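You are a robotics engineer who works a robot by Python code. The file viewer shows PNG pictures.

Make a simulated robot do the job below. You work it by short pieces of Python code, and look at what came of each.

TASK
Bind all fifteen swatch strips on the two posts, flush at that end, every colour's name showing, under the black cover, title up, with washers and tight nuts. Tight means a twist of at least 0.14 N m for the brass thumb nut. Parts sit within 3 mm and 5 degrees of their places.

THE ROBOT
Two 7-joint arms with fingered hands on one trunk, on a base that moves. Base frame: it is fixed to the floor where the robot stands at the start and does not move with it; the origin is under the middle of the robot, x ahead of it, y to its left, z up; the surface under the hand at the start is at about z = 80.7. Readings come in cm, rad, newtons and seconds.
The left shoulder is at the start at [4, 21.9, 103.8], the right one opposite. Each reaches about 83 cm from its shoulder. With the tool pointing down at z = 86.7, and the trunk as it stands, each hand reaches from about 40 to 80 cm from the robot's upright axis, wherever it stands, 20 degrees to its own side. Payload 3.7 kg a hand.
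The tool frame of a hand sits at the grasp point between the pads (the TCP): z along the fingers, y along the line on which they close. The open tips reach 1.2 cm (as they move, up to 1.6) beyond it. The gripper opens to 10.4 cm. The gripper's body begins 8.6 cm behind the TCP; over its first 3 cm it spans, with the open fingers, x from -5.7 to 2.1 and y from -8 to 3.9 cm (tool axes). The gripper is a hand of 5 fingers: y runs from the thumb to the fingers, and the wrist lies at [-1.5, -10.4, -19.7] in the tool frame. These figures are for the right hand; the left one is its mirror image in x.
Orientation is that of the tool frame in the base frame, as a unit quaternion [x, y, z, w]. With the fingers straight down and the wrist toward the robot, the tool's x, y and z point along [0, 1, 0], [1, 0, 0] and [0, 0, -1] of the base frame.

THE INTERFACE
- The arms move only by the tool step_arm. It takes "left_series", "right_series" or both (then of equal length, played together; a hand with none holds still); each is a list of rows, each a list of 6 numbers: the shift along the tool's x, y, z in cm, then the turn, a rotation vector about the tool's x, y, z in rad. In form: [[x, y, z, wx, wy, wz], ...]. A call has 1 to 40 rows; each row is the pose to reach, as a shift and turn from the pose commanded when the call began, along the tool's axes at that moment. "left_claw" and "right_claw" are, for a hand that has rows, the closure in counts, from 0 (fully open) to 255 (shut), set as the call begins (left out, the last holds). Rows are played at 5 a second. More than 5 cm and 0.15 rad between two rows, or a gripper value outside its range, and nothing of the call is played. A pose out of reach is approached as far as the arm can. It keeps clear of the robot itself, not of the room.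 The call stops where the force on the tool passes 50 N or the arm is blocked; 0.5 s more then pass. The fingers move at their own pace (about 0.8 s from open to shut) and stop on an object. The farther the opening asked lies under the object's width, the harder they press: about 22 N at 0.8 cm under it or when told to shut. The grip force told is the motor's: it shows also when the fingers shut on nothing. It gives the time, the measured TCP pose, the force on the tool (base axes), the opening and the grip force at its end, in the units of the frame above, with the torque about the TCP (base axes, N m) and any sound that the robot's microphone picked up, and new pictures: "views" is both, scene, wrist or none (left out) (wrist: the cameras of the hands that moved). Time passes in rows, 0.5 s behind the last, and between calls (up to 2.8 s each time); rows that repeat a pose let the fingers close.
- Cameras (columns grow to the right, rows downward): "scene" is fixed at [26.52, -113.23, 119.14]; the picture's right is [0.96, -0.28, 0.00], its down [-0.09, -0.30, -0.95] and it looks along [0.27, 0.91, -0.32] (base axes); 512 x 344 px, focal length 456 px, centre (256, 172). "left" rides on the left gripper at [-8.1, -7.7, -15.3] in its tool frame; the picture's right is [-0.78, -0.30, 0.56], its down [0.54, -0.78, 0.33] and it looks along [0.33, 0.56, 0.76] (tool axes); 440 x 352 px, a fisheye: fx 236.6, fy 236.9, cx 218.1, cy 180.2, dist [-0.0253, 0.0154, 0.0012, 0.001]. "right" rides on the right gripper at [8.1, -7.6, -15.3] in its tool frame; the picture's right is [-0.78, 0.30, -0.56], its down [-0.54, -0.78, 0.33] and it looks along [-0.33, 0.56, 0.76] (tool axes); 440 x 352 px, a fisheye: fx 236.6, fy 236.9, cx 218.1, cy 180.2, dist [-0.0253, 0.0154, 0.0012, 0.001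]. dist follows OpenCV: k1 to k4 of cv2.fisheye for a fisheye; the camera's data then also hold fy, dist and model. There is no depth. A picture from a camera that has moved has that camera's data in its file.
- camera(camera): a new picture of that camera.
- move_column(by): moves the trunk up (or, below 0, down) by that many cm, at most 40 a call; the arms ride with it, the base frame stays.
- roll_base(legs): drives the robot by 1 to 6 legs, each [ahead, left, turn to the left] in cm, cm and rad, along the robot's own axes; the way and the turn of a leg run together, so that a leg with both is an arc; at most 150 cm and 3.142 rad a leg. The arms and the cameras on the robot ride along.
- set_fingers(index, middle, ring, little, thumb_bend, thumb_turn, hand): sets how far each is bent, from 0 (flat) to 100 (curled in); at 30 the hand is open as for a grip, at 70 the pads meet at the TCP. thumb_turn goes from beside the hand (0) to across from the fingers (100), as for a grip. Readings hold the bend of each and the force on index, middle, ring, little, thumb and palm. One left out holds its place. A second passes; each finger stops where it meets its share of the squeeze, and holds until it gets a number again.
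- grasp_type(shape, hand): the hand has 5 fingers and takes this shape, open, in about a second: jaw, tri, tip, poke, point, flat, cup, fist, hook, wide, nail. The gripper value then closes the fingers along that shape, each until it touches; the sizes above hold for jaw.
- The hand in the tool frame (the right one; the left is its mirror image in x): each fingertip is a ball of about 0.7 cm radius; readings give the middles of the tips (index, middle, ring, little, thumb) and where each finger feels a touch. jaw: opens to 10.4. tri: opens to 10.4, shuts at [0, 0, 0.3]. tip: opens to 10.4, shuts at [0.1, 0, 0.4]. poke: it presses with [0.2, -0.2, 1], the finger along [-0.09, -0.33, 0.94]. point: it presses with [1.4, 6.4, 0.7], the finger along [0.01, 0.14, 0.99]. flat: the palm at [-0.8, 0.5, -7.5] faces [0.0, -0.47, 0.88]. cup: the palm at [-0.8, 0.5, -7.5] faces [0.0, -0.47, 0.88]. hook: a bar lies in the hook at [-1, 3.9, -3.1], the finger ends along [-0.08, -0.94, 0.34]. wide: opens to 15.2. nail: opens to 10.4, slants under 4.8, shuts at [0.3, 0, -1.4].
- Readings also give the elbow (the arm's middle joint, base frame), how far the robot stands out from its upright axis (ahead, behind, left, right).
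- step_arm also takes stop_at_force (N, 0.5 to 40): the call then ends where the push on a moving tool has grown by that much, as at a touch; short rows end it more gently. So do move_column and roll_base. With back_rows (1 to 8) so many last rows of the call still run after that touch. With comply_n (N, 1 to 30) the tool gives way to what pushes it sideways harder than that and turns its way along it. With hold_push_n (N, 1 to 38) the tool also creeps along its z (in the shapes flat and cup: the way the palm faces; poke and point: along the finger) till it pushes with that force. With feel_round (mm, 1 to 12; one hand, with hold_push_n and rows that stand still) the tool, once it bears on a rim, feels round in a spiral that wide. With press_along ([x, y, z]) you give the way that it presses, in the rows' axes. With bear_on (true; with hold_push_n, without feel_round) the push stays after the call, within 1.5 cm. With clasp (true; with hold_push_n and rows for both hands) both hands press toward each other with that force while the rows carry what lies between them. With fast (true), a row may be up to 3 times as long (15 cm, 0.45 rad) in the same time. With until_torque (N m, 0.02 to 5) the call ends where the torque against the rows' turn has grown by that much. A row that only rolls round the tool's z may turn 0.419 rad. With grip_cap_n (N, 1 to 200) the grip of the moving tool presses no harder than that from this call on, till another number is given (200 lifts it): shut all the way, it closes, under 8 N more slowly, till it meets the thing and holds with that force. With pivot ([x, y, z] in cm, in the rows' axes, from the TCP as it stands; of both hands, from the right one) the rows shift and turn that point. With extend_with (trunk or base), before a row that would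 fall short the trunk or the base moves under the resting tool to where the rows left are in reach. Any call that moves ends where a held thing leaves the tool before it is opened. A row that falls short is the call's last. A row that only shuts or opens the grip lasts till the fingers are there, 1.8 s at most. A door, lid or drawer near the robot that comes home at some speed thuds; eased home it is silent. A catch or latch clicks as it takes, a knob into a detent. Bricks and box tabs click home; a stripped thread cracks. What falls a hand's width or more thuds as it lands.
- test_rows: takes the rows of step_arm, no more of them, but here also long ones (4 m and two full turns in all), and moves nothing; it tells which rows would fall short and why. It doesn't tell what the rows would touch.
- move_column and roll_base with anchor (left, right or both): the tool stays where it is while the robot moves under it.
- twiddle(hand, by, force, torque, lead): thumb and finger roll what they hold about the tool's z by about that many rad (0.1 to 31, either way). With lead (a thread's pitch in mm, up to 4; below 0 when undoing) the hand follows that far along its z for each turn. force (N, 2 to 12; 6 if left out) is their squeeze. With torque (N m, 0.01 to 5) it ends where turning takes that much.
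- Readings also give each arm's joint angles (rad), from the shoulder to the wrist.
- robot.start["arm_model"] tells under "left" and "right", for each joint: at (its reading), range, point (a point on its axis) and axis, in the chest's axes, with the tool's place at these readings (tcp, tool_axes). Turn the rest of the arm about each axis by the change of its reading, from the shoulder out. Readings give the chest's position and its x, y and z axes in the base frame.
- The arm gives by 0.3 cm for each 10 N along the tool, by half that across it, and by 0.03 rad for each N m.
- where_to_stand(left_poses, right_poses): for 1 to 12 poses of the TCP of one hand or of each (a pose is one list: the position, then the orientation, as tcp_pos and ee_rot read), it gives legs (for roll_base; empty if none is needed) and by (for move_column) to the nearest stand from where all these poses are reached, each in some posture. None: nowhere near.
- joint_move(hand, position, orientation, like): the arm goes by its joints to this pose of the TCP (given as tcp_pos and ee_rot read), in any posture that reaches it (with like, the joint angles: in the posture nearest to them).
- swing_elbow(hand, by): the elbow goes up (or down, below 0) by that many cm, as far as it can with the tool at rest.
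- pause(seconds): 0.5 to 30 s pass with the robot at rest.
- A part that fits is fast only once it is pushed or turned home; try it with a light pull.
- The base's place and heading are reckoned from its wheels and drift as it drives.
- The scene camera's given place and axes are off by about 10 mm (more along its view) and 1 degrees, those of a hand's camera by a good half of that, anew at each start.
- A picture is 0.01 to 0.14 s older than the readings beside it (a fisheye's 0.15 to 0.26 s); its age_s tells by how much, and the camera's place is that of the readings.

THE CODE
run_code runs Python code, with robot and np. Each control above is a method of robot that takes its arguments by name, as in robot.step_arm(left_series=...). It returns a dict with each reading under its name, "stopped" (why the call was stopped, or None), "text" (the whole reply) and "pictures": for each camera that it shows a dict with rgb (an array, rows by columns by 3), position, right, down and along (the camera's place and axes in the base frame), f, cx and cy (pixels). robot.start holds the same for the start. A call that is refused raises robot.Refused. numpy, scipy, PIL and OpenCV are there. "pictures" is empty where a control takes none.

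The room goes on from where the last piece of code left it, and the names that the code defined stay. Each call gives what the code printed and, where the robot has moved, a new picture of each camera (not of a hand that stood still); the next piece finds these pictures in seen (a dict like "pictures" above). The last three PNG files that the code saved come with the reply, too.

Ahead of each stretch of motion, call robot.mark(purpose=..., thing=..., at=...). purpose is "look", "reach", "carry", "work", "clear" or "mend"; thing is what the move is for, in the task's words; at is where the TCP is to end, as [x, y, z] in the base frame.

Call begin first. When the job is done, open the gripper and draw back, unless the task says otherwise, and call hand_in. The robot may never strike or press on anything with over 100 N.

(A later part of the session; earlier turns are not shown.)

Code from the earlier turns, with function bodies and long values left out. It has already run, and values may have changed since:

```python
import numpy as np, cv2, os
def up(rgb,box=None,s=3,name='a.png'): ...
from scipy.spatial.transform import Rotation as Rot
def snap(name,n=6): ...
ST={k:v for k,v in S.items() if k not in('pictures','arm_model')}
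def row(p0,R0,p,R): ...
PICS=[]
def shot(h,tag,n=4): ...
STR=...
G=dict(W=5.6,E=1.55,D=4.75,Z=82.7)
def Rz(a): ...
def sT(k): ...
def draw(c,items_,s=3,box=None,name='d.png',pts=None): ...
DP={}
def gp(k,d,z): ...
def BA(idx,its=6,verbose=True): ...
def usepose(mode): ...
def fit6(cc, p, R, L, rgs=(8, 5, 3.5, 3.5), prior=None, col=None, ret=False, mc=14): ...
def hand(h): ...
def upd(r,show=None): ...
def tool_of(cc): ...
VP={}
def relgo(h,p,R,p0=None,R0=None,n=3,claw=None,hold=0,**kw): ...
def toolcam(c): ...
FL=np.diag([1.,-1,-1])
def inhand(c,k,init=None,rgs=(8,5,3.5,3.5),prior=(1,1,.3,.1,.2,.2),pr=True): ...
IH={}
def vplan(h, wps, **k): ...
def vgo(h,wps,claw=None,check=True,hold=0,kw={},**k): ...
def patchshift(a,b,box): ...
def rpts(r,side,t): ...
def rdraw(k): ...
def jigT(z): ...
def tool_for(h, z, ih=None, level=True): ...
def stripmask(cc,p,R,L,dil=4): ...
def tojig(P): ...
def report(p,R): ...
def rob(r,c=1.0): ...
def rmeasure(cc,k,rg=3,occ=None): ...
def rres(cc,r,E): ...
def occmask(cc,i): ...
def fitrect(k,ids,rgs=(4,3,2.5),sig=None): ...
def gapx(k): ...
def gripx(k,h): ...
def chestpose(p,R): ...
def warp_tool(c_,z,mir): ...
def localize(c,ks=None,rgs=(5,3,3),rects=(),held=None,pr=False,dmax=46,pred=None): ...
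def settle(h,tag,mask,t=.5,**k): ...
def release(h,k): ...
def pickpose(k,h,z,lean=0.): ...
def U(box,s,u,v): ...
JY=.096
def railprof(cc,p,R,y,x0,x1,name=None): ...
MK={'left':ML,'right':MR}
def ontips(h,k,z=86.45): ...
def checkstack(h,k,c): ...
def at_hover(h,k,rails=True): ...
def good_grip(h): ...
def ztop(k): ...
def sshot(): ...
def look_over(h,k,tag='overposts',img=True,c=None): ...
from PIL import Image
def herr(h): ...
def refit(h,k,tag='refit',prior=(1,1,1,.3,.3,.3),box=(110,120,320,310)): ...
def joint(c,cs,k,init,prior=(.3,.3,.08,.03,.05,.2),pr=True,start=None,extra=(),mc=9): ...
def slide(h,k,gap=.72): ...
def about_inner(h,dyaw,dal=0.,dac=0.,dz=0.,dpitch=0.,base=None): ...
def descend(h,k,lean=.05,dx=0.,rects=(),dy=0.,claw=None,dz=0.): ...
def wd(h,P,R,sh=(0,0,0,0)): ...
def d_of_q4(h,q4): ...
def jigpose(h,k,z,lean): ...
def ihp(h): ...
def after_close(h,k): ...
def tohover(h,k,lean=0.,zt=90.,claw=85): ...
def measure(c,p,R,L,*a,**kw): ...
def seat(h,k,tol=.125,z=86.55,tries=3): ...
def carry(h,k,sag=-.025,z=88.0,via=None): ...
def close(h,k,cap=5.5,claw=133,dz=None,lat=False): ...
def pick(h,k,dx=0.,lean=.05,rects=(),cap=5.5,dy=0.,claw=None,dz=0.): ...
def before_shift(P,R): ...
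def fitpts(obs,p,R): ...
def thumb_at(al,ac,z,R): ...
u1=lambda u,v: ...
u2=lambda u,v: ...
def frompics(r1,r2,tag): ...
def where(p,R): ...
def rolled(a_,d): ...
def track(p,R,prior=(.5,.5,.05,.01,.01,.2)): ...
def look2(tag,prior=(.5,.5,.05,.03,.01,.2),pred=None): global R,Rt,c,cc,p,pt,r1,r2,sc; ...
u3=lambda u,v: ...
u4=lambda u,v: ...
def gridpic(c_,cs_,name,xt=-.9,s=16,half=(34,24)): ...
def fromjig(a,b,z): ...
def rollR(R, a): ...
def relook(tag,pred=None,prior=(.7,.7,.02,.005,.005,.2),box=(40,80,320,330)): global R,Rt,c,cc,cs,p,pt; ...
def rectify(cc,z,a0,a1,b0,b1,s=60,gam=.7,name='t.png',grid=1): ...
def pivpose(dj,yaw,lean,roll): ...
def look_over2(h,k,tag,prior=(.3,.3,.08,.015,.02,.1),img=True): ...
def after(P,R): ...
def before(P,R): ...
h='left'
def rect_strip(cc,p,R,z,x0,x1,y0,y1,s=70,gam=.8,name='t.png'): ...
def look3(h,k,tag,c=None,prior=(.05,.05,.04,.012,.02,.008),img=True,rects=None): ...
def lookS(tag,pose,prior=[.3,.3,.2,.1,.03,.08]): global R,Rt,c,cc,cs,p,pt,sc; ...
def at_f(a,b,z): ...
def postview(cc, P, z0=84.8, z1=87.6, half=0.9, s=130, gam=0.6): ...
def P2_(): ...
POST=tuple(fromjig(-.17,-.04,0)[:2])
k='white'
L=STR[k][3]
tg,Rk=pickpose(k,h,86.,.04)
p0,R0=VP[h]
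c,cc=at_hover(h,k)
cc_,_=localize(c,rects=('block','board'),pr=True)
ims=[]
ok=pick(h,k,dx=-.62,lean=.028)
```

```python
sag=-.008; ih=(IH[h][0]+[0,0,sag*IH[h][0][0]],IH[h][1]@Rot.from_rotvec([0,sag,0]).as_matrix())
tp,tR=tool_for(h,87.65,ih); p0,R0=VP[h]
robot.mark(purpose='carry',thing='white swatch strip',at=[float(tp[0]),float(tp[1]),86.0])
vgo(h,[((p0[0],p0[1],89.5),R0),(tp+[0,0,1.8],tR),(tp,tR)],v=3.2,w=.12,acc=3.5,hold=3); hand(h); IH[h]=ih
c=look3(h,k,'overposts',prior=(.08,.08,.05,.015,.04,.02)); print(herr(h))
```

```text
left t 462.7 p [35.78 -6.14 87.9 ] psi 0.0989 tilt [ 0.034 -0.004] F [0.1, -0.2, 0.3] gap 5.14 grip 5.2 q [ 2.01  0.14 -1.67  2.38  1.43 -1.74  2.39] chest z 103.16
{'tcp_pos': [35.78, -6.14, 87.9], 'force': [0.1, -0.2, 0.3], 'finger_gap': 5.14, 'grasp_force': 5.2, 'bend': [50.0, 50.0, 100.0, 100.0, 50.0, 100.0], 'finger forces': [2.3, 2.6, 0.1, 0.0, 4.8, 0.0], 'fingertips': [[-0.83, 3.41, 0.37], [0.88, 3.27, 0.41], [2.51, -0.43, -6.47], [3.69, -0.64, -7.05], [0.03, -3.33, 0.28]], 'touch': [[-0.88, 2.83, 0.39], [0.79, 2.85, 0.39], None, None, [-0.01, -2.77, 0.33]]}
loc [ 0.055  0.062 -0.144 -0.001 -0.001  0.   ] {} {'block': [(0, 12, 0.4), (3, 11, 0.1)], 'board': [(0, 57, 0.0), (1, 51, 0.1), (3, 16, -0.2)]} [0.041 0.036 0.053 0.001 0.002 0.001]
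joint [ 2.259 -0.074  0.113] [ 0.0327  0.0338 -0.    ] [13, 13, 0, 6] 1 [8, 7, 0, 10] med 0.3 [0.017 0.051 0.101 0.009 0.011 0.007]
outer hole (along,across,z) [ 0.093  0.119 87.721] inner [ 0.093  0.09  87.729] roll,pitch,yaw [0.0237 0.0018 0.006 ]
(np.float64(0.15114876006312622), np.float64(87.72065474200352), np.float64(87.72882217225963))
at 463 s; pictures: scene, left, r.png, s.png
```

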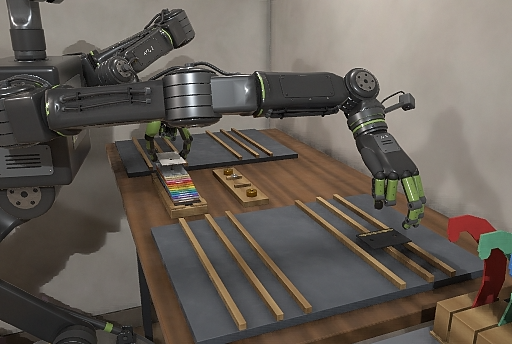

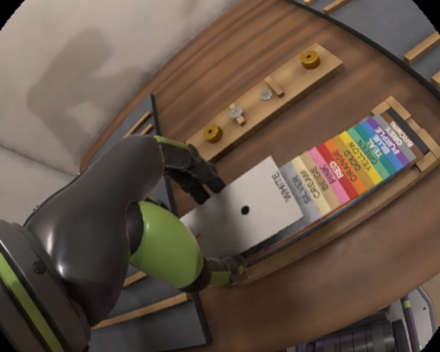

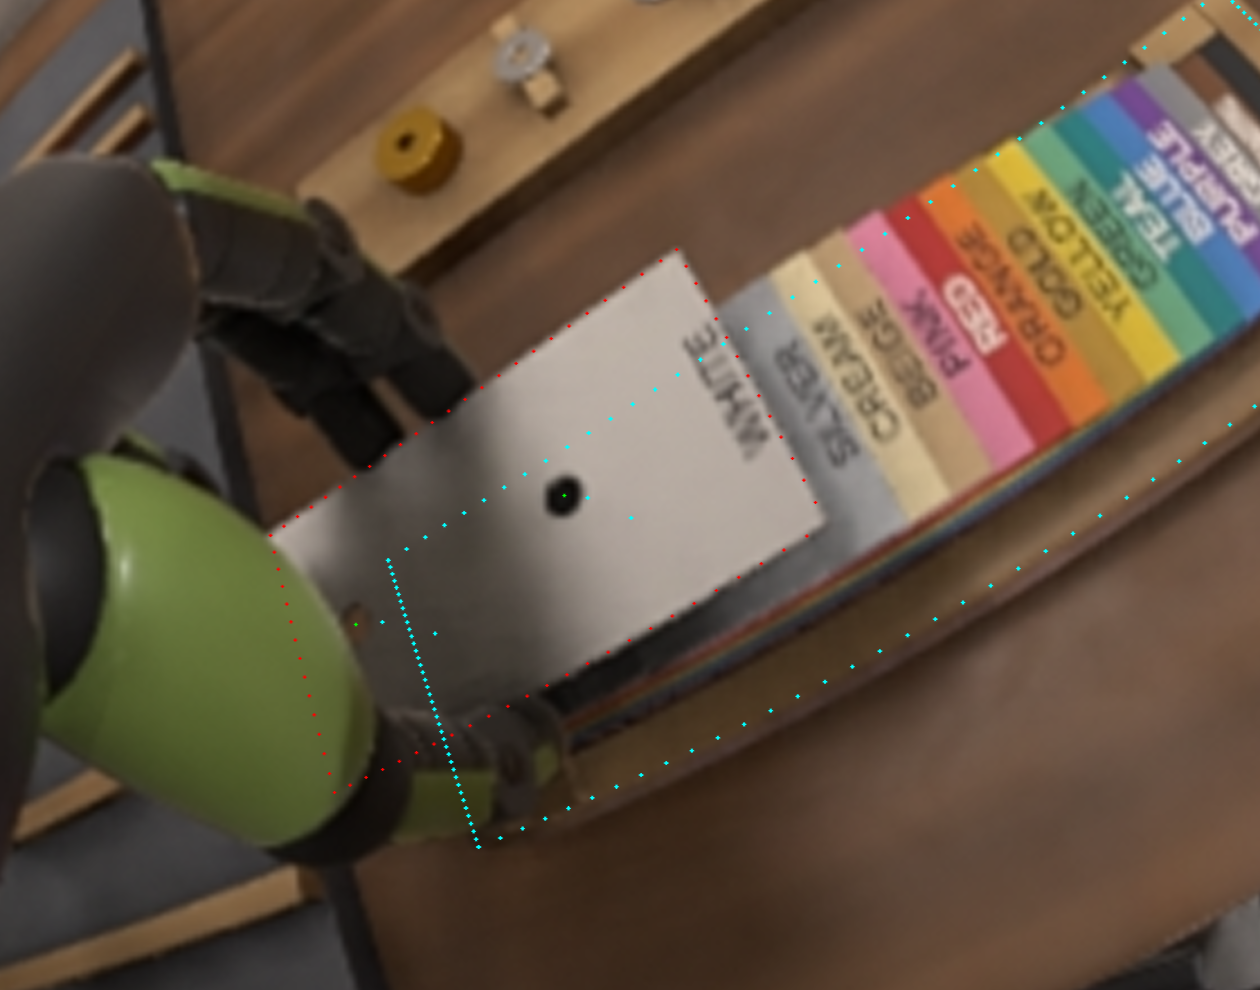

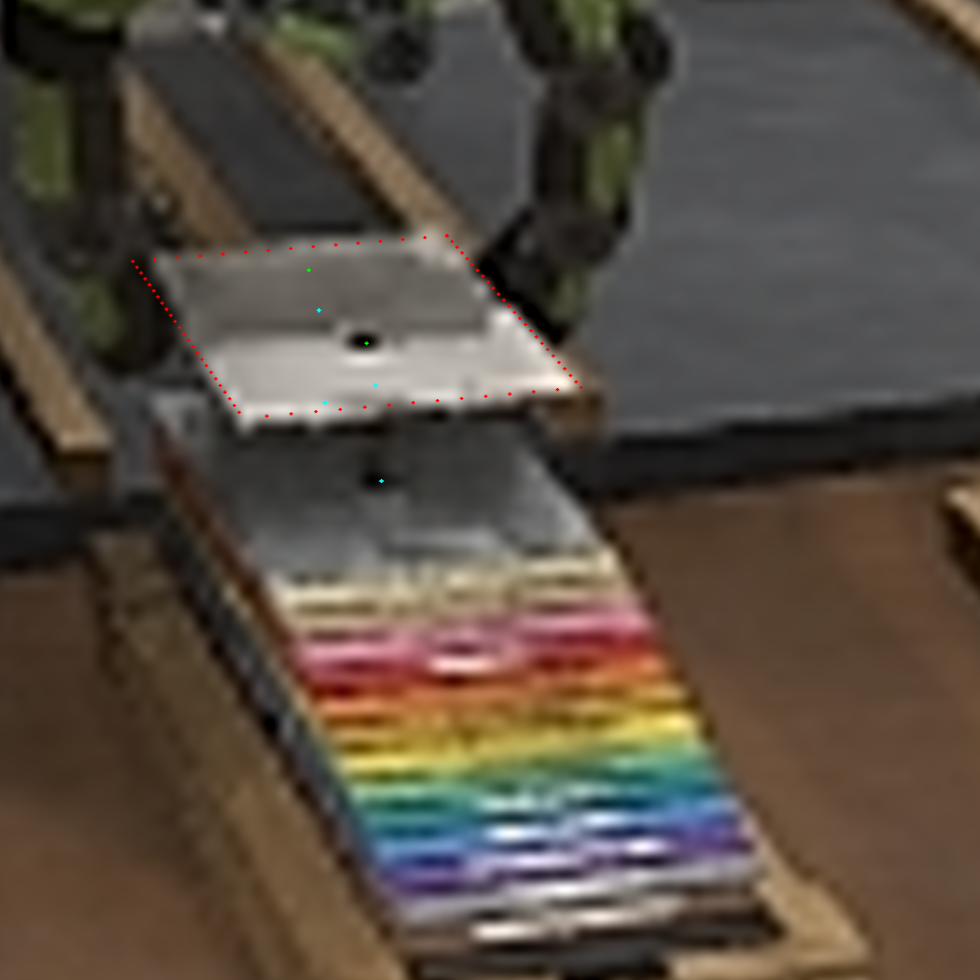

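```python
pt,Rt=VP[h]; IH[h]=(IH[h][0],FL.T@Rot.from_rotvec([.02,.033,-.003]).as_matrix())
tp,tR=tool_for(h,87.4); tp[:2]=pt[:2]+.85*(tp[:2]-pt[:2]); print(tp-pt)
vgo(h,[(tp,tR)],v=.4,w=.025,acc=1.5,hold=2,check=False); hand(h)
c=look3(h,k,'align',prior=(.08,.08,.05,.015,.04,.02)); print(herr(h))
```

```text
[ 0.1025505  -0.07004451 -0.32181611]
left t 463.9 p [35.96 -6.03 87.55] psi 0.0973 tilt [ 0.033 -0.014] F [-0.2, -0.4, 0.3] gap 5.18 grip 5.5 q [ 2.01  0.13 -1.68  2.38  1.42 -1.74  2.4 ] chest z 103.16
{'tcp_pos': [35.96, -6.03, 87.55], 'force': [-0.2, -0.4, 0.3], 'finger_gap': 5.18, 'grasp_force': 5.5, 'bend': [50.0, 50.0, 100.0, 100.0, 50.0, 100.0], 'finger forces': [2.2, 2.6, 0.0, 0.0, 4.8, 0.0], 'fingertips': [[-0.83, 3.41, 0.37], [0.88, 3.27, 0.41], [2.51, -0.43, -6.47], [3.69, -0.64, -7.05], [0.03, -3.33, 0.28]], 'touch': [[-0.94, 2.78, 0.41], [0.89, 2.82, 0.39], None, None, [0.01, -2.85, 0.29]]}
loc [-0.122 -0.056 -0.098  0.002 -0.     0.   ] {} {'block': [(0, 12, -0.2), (3, 11, 0.2)], 'board': [(0, 57, 0.1), (1, 50, 0.0), (3, 16, -0.2)]} [0.04  0.035 0.052 0.001 0.002 0.001]
joint [ 2.254 -0.132 -0.007] [0.0418 0.0271 0.0037] [12, 13, 0, 6] 1 [5, 11, 0, 10] med 0.25 [0.017 0.052 0.104 0.01  0.011 0.007]
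outer hole (along,across,z) [ 0.038  0.158 87.528] inner [ 0.038  0.112 87.504] roll,pitch,yaw [ 0.0236 -0.005   0.0098]
(np.float64(0.16274445035303578), np.float64(87.50358434487711), np.float64(87.5279343451596))
at 464 s; pictures: scene, r.png, s.png
```

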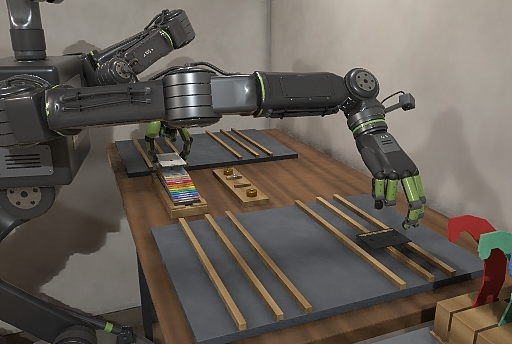

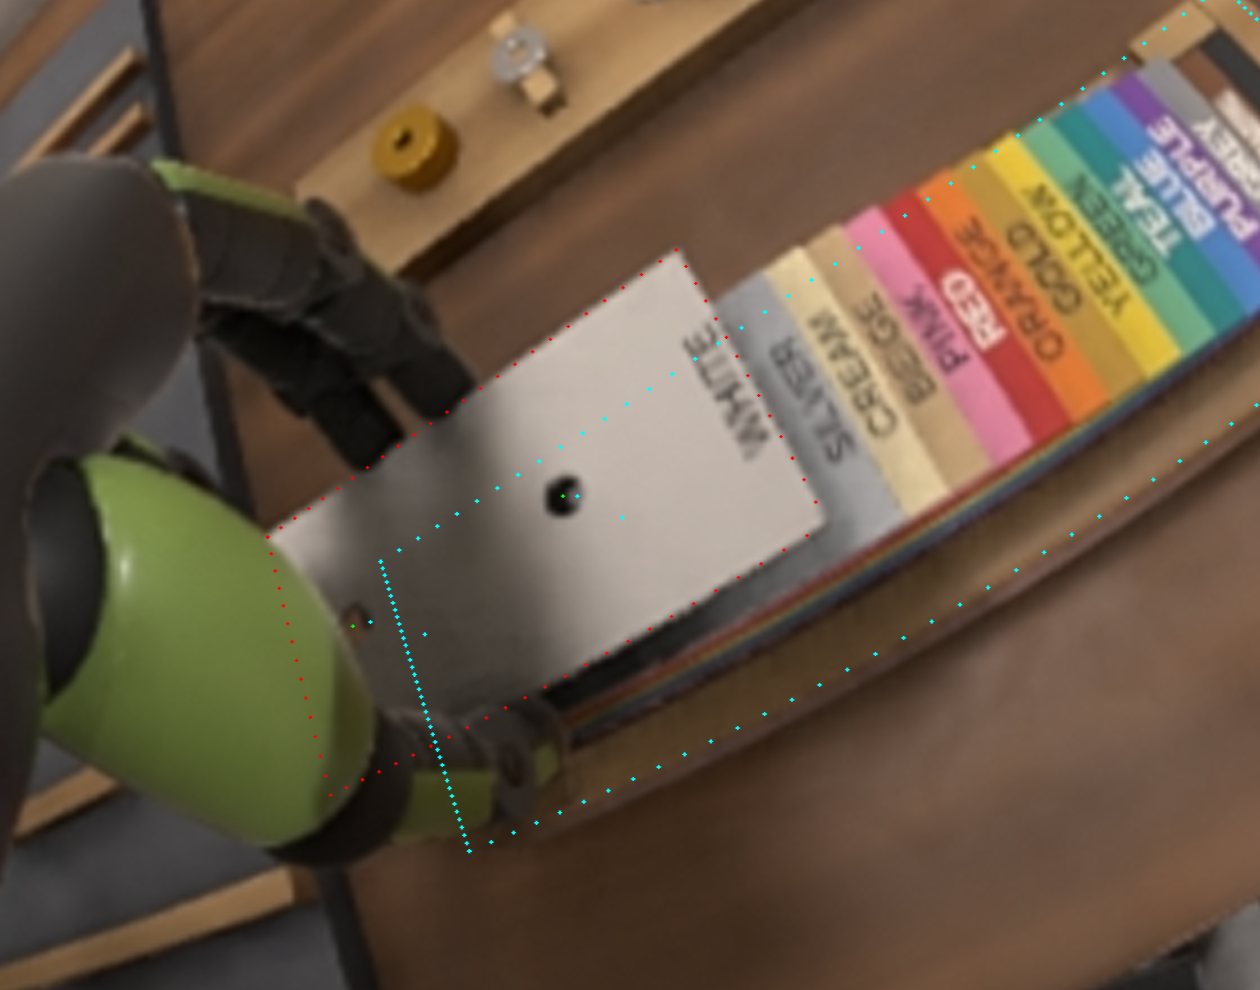

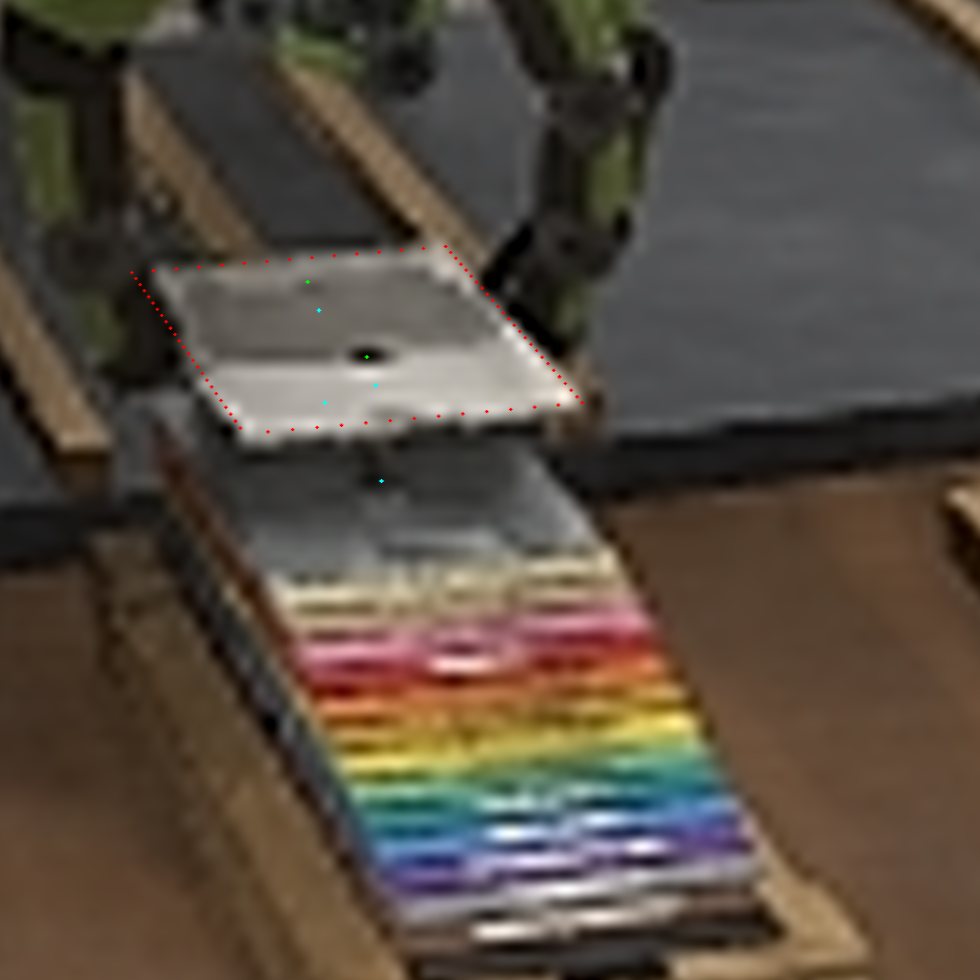

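```python
pt,Rt=VP[h]; IH[h]=(np.array([2.262,-.09,.05]),FL.T@Rot.from_rotvec([.03,.03,0.]).as_matrix()); report(pt+Rt@IH[h][0],Rt@IH[h][1])
tp=pt+Rz(JY+np.pi/2)@[-.05,-.09,-.2]
relgo(h,tp,Rt,n=2,hold=2); hand(h)
c=look3(h,k,'align',prior=(.05,.05,.04,.01,.02,.01)); print(herr(h))
im=np.clip(255*(c['rgb']/255.)**.6,0,255).astype(np.uint8); up(im,(190,195,260,250),16,'g.png')
```

```text
outer hole (along,across,z) [ 0.048  0.115 87.472] inner [ 0.048  0.087 87.462] roll,pitch,yaw [ 0.0118 -0.0021  0.0059]
{'tcp_pos': [36.11, -6.06, 87.36], 'force': [-0.5, -0.7, 0.2], 'finger_gap': 5.19, 'grasp_force': 5.7, 'bend': [50.0, 50.0, 100.0, 100.0, 50.0, 100.0], 'finger forces': [2.2, 2.5, 0.0, 0.0, 4.7, 0.1], 'fingertips': [[-0.94, 3.31, 0.33], [0.77, 3.34, 0.31], [2.5, -0.55, -6.4], [3.65, -0.56, -6.93], [0.03, -3.33, 0.28]], 'touch': [[-0.89, 2.79, 0.42], [0.78, 2.81, 0.43], None, None, [0.02, -2.83, 0.29]]}
loc [-0.135  0.104 -0.03   0.002 -0.001 -0.   ] {} {'block': [(0, 12, -0.0), (3, 10, 0.1)], 'board': [(0, 57, 0.0), (1, 50, 0.0), (3, 16, -0.1)]} [0.04  0.035 0.051 0.001 0.002 0.001]
joint [ 2.273 -0.053  0.143] [ 0.0274  0.0168 -0.0097] [12, 14, 0, 6] 1 [6, 9, 0, 9] med 0.3 [0.018 0.038 0.072 0.009 0.01  0.006]
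outer hole (along,across,z) [ 0.042 -0.04  87.134] inner [ 0.043 -0.026 87.058] roll,pitch,yaw [ 0.0104 -0.0158 -0.0026]
(np.float64(0.05799833225946397), np.float64(87.0578560571928), np.float64(87.1335012084147))
at 465 s; pictures: scene, r.png, s.png, g.png
```

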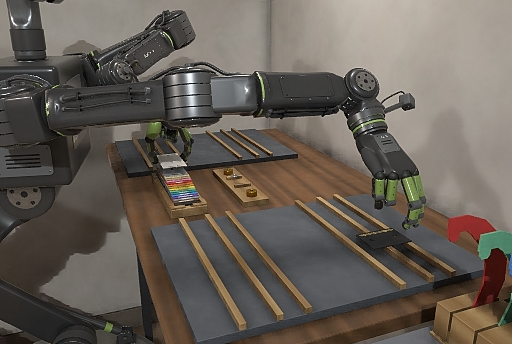

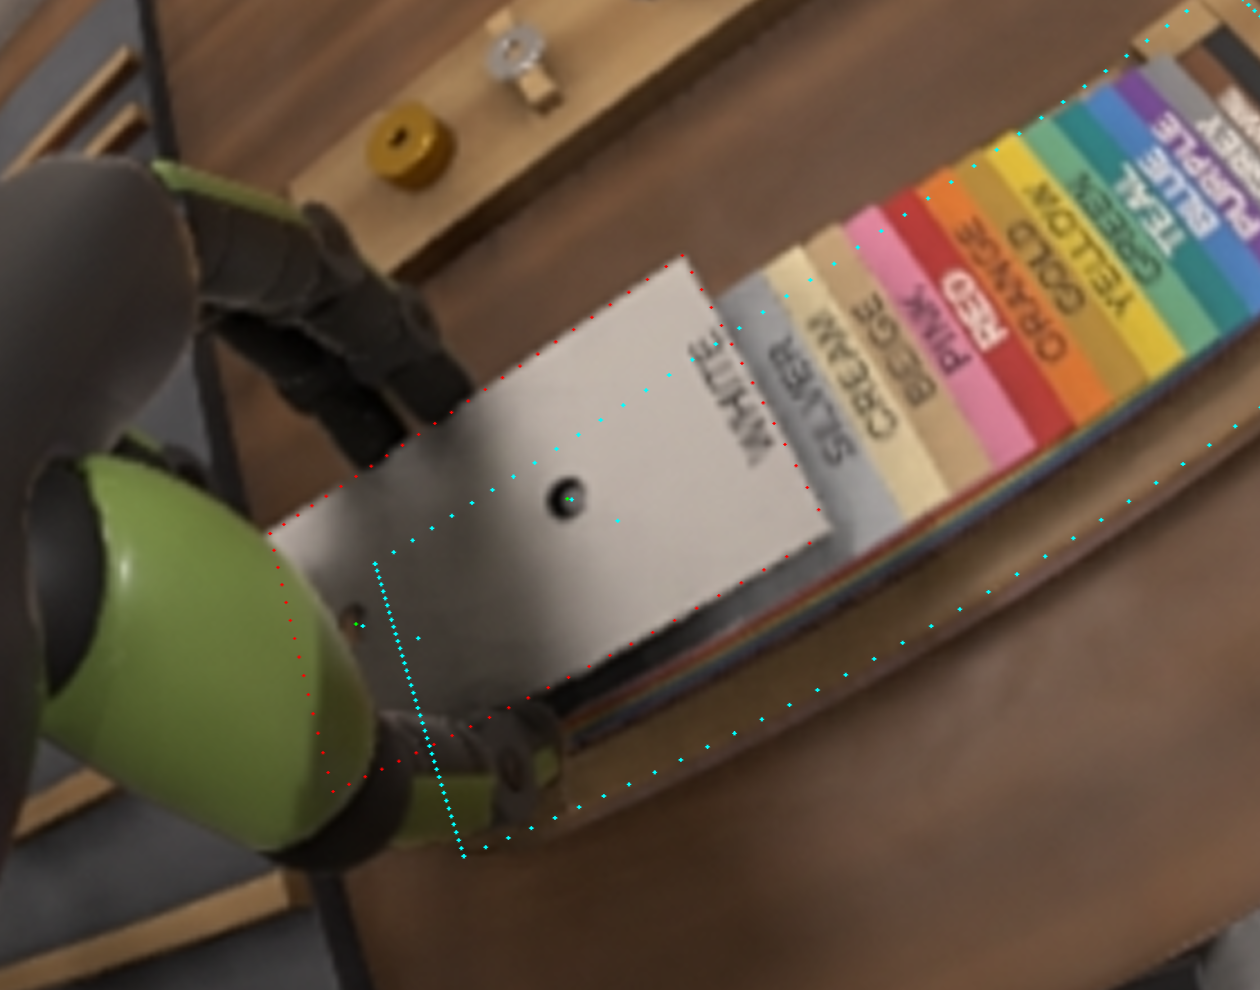

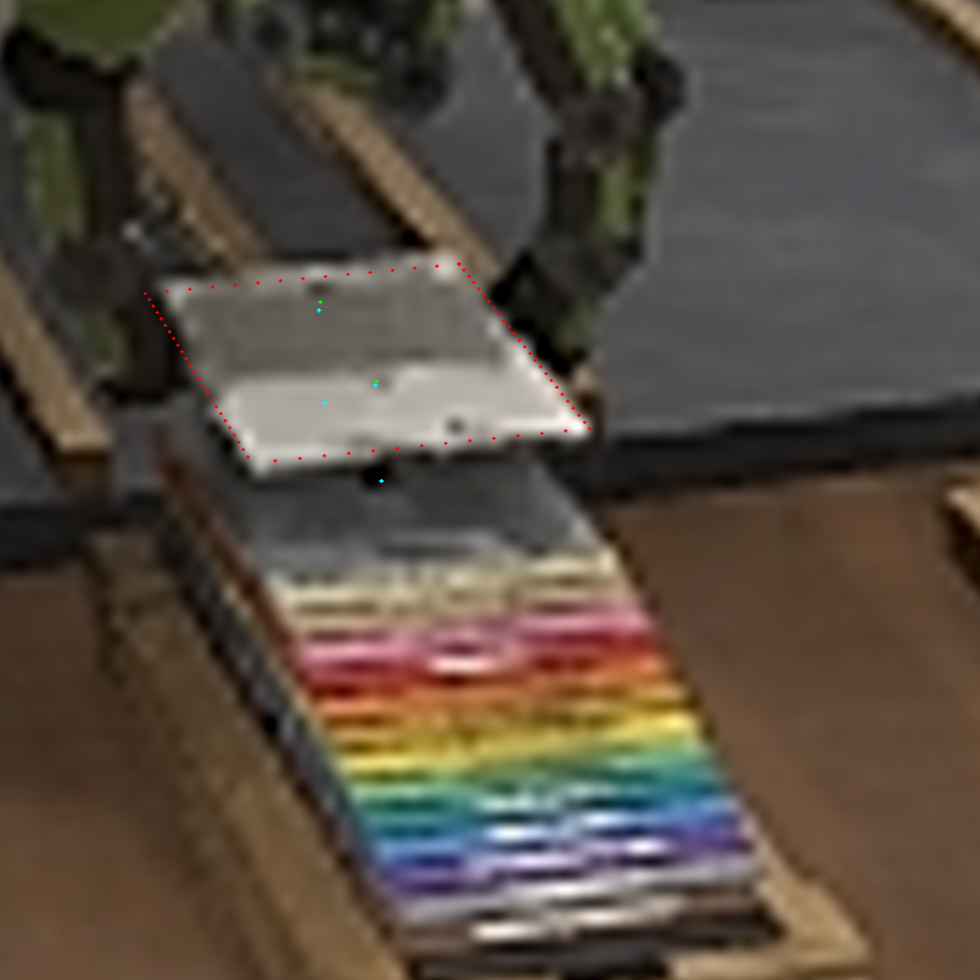

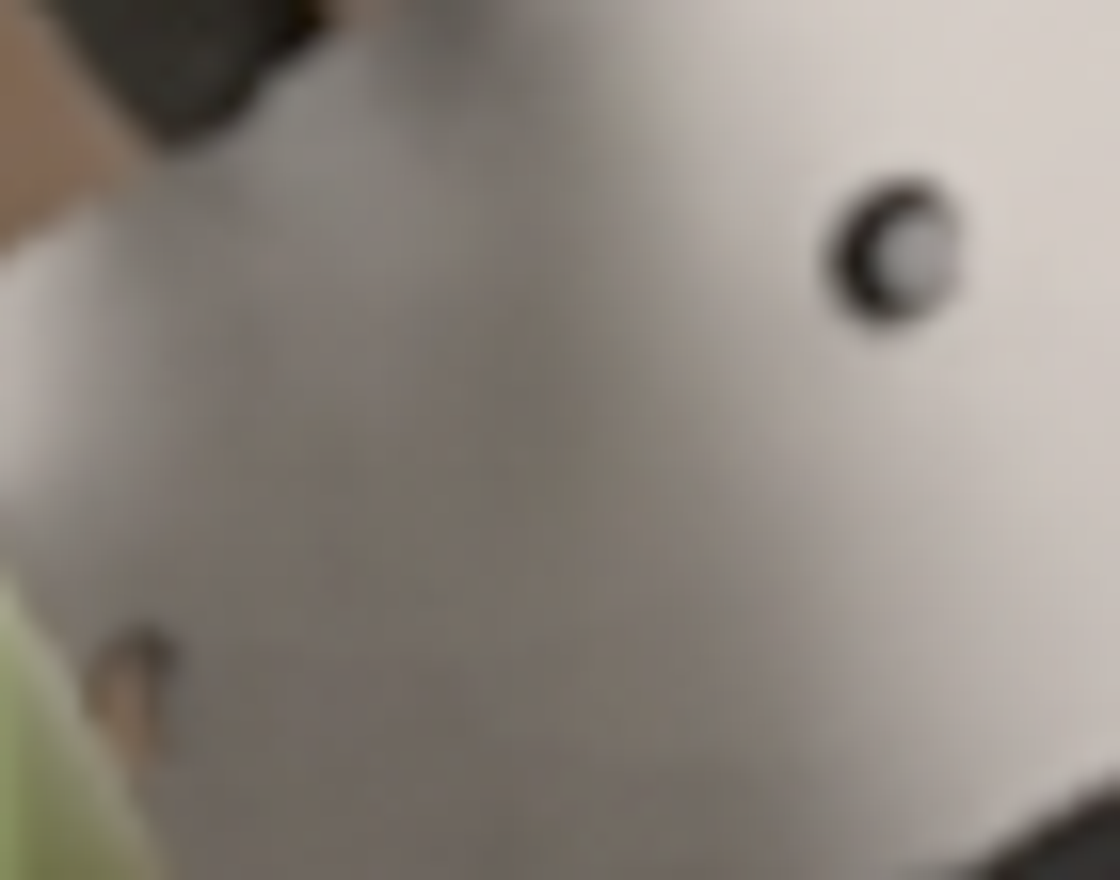

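```python
pt,Rt=VP[h]; dj=Rz(JY+np.pi/2)@[-.04,.03,0]
rows=[row(pt,Rt,pt+dj+[0,0,-z_],Rt) for z_ in(.03,.15,.3,.45,.65,.65)]
upd(robot.step_arm(left_series=rows,stop_at_force=3)); VP[h]=(pt+dj+[0,0,-.65],Rt); hand(h)
if ST[h+'_grasp_force']<.5 or max(ST[h+'_finger forces'])<.6:
    c=shot(h,'slipped '+k); c['mask']=MK[h]['pre']|MK[h]['grip']; checkstack(h,k,c)
else: c=look3(h,k,'ontips',prior=(.1,.1,.08,.03,.05,.03))
```

```text
{'tcp_pos': [36.06, -6.2, 86.74], 'force': [0.0, 0.1, 0.2], 'finger_gap': 5.19, 'grasp_force': 5.5, 'bend': [50.0, 50.0, 100.0, 100.0, 50.0, 100.0], 'finger forces': [2.1, 2.3, 0.1, 0.0, 4.5, 0.0], 'fingertips': [[-0.94, 3.31, 0.33], [0.77, 3.34, 0.31], [2.4, -0.46, -6.56], [3.7, -0.64, -7.0], [0.03, -3.33, 0.28]], 'touch': [[-0.91, 2.86, 0.41], [0.83, 2.75, 0.45], None, None, [0.03, -2.81, 0.25]]}
loc [-0.075  0.054  0.126  0.004 -0.002  0.001] {} {'block': [(0, 11, -0.2), (3, 10, 0.1)], 'board': [(0, 57, 0.1), (1, 50, 0.0), (3, 16, -0.1)]} [0.04  0.035 0.05  0.001 0.002 0.001]
joint [ 2.25  -0.096  0.07 ] [ 0.0186 -0.0036  0.0043] [13, 13, 0, 6] 1 [7, 9, 0, 5] med 0.36 [0.02  0.05  0.094 0.01  0.013 0.007]
outer hole (along,across,z) [-0.092 -0.041 86.708] inner [-0.089 -0.091 86.539] roll,pitch,yaw [ 0.0007 -0.0354  0.0104]
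at 466 s; pictures: scene, left, r.png, s.png
```

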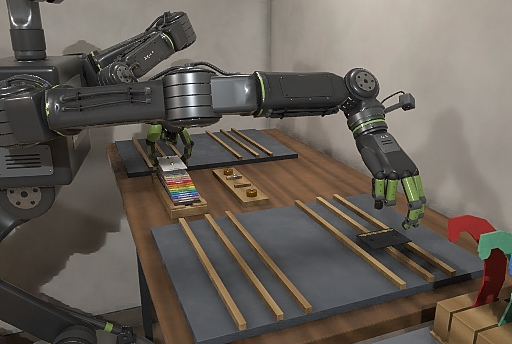

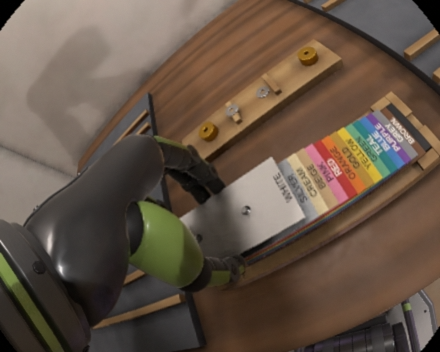

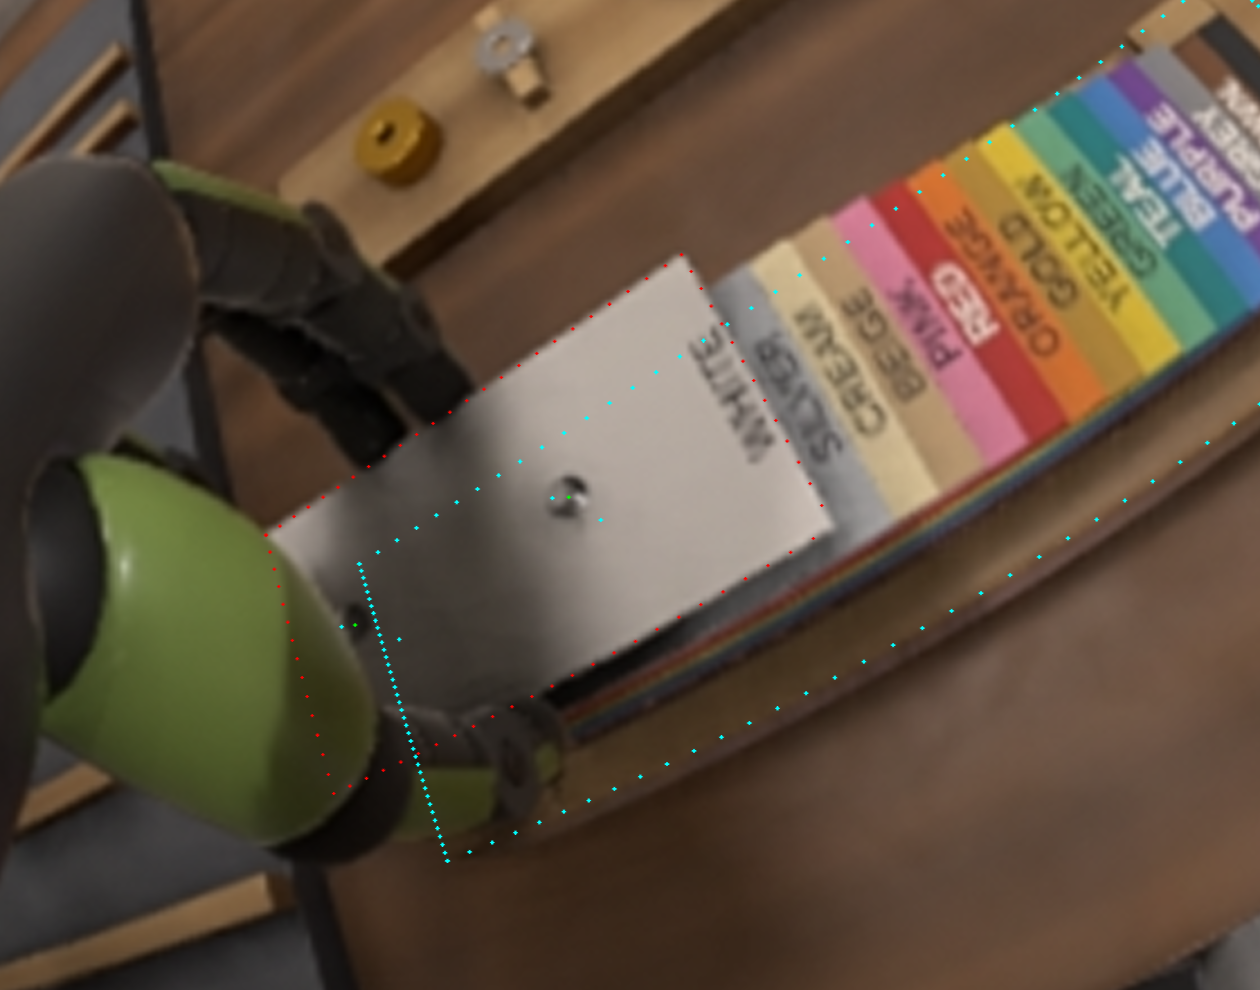

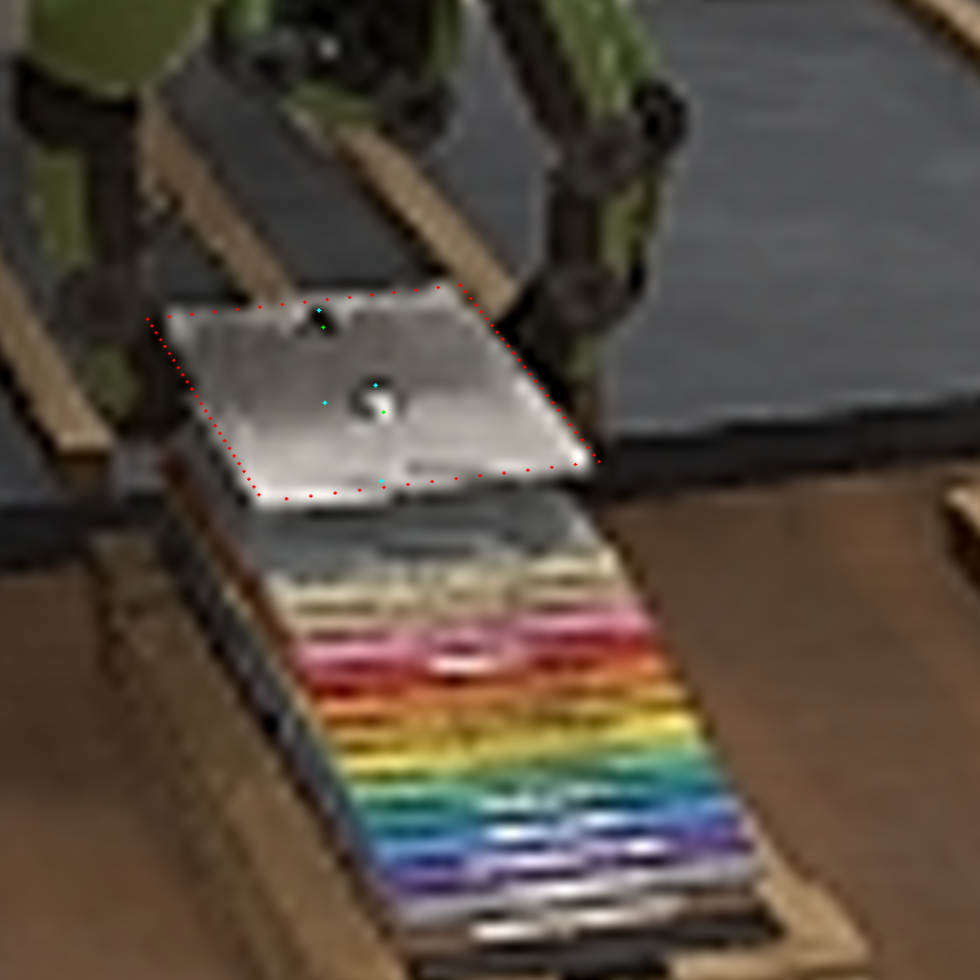

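```python
pt,Rt=VP[h]; dj=Rz(JY+np.pi/2)@[.04,.04,0]
rows=[row(pt,Rt,pt+dj+[0,0,-z_],Rt) for z_ in(.2,.5,.75)]
upd(robot.step_arm(left_series=rows,stop_at_force=3)); VP[h]=(pt+dj+[0,0,-.75],Rt); hand(h)
c=release(h,k); checkstack(h,k,c)
```

```text
STOPPED: stopped in row 3 (left hand): the force on the tool changed by as much as was asked; the commanded pose now lies on the row's line, as far along as the tool got
{'tcp_pos': [35.94, -6.11, 86.06], 'force': [0.2, 0.6, -0.4], 'finger_gap': 4.94, 'grasp_force': 0.7, 'bend': [51.0, 51.0, 96.0, 97.0, 51.0, 100.0], 'finger forces': [0.0, 0.0, 0.0, 0.0, 0.1, 0.0], 'fingertips': [[-0.79, 3.12, 0.4], [0.91, 3.22, 0.35], [2.47, -0.68, -5.75], [3.58, -0.9, -6.27], [0.02, -3.22, 0.32]]}
outer hole (along,across,z) [-0.006 -0.059 85.388] inner [-0.005 -0.073 85.339] roll,pitch,yaw [ 0.0014 -0.0102  0.0029]
expected z 85.53 {'n': [13, 12, 0, 6], 'holes': 1, 'med': 0.12, 'sd': array([0.055, 0.026, 0.113, 0.01 , 0.013, 0.007])}
at 469 s; pictures: scene, left, s.png, r.png
```

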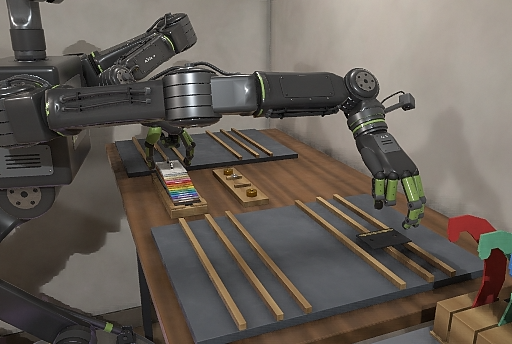

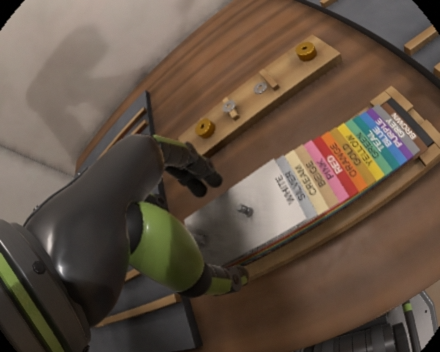

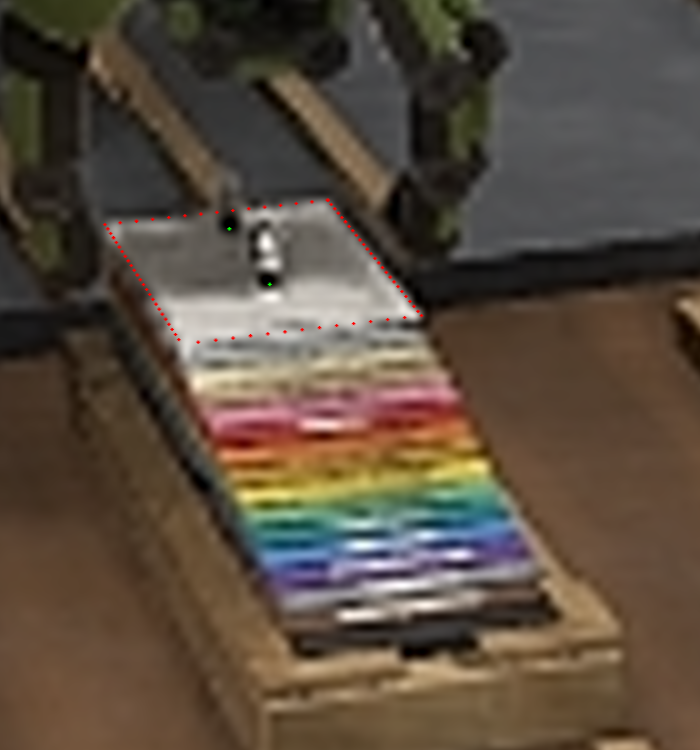

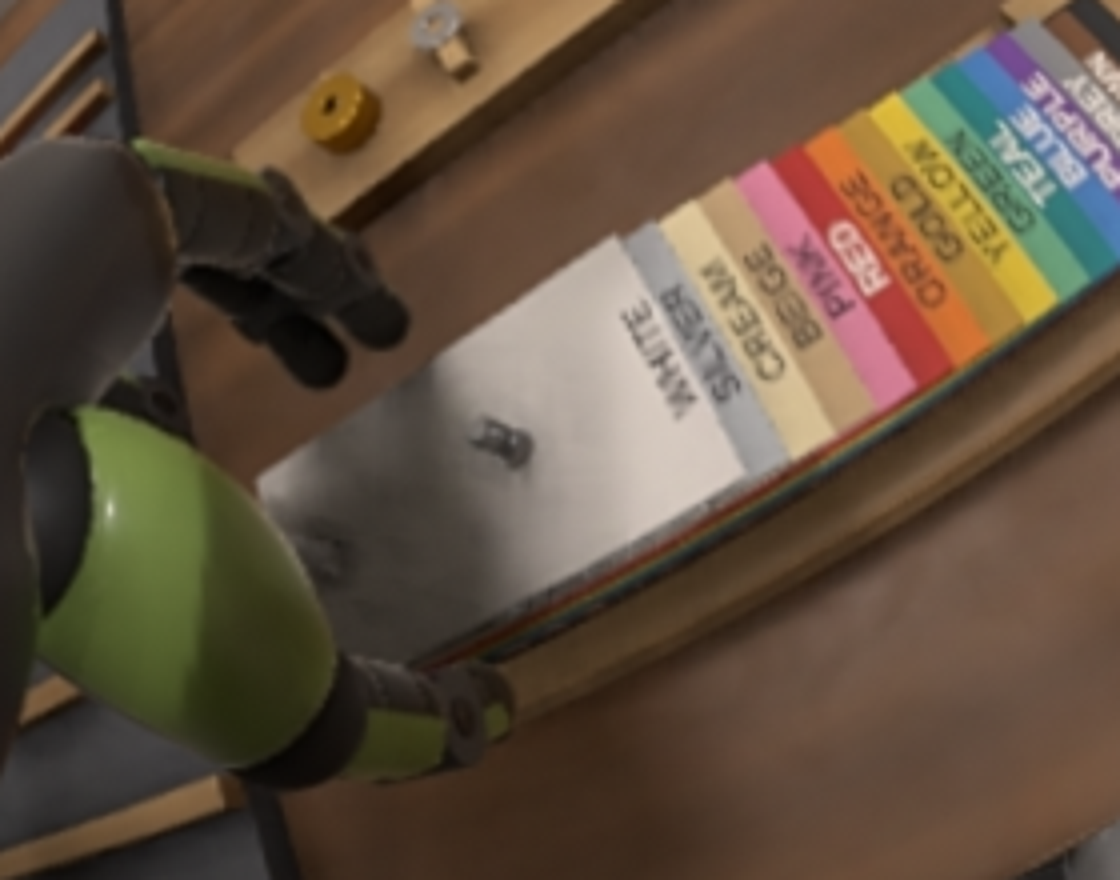

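```python
c=shot(h,'board from left',n=10); c['mask']=MK[h]['pre']|MK[h]['grip']; cc,_=localize(c,rects=('block','board'),pr=True)
im=np.clip(255*(c['rgb']/255.)**.8,0,255).astype(np.uint8); up(im,(185,35,330,150),8,'a.png')
i2=[j for j in range(len(PICS)) if PICS[j]['tag']=='above cream'][0]; i3=[j for j in range(len(PICS)) if PICS[j]['tag']=='hover cream again'][0]
up(PICS[i2]['rgb'],(205,25,335,125),9,'b.png')
cs=snap('scene',10); cs['h']='scene'; cs['cx']+=.22; up(cs['rgb'],(208,160,274,210),17,'c.png')
```

```text
loc [-0.049  0.001 -0.074  0.001  0.001  0.   ] {} {'block': [(0, 13, -0.0), (3, 9, 0.1)], 'board': [(0, 57, 0.1), (1, 49, 0.0), (3, 16, -0.1)]} [0.039 0.035 0.049 0.001 0.002 0.001]
at 469 s; pictures: a.png, b.png, c.png
```

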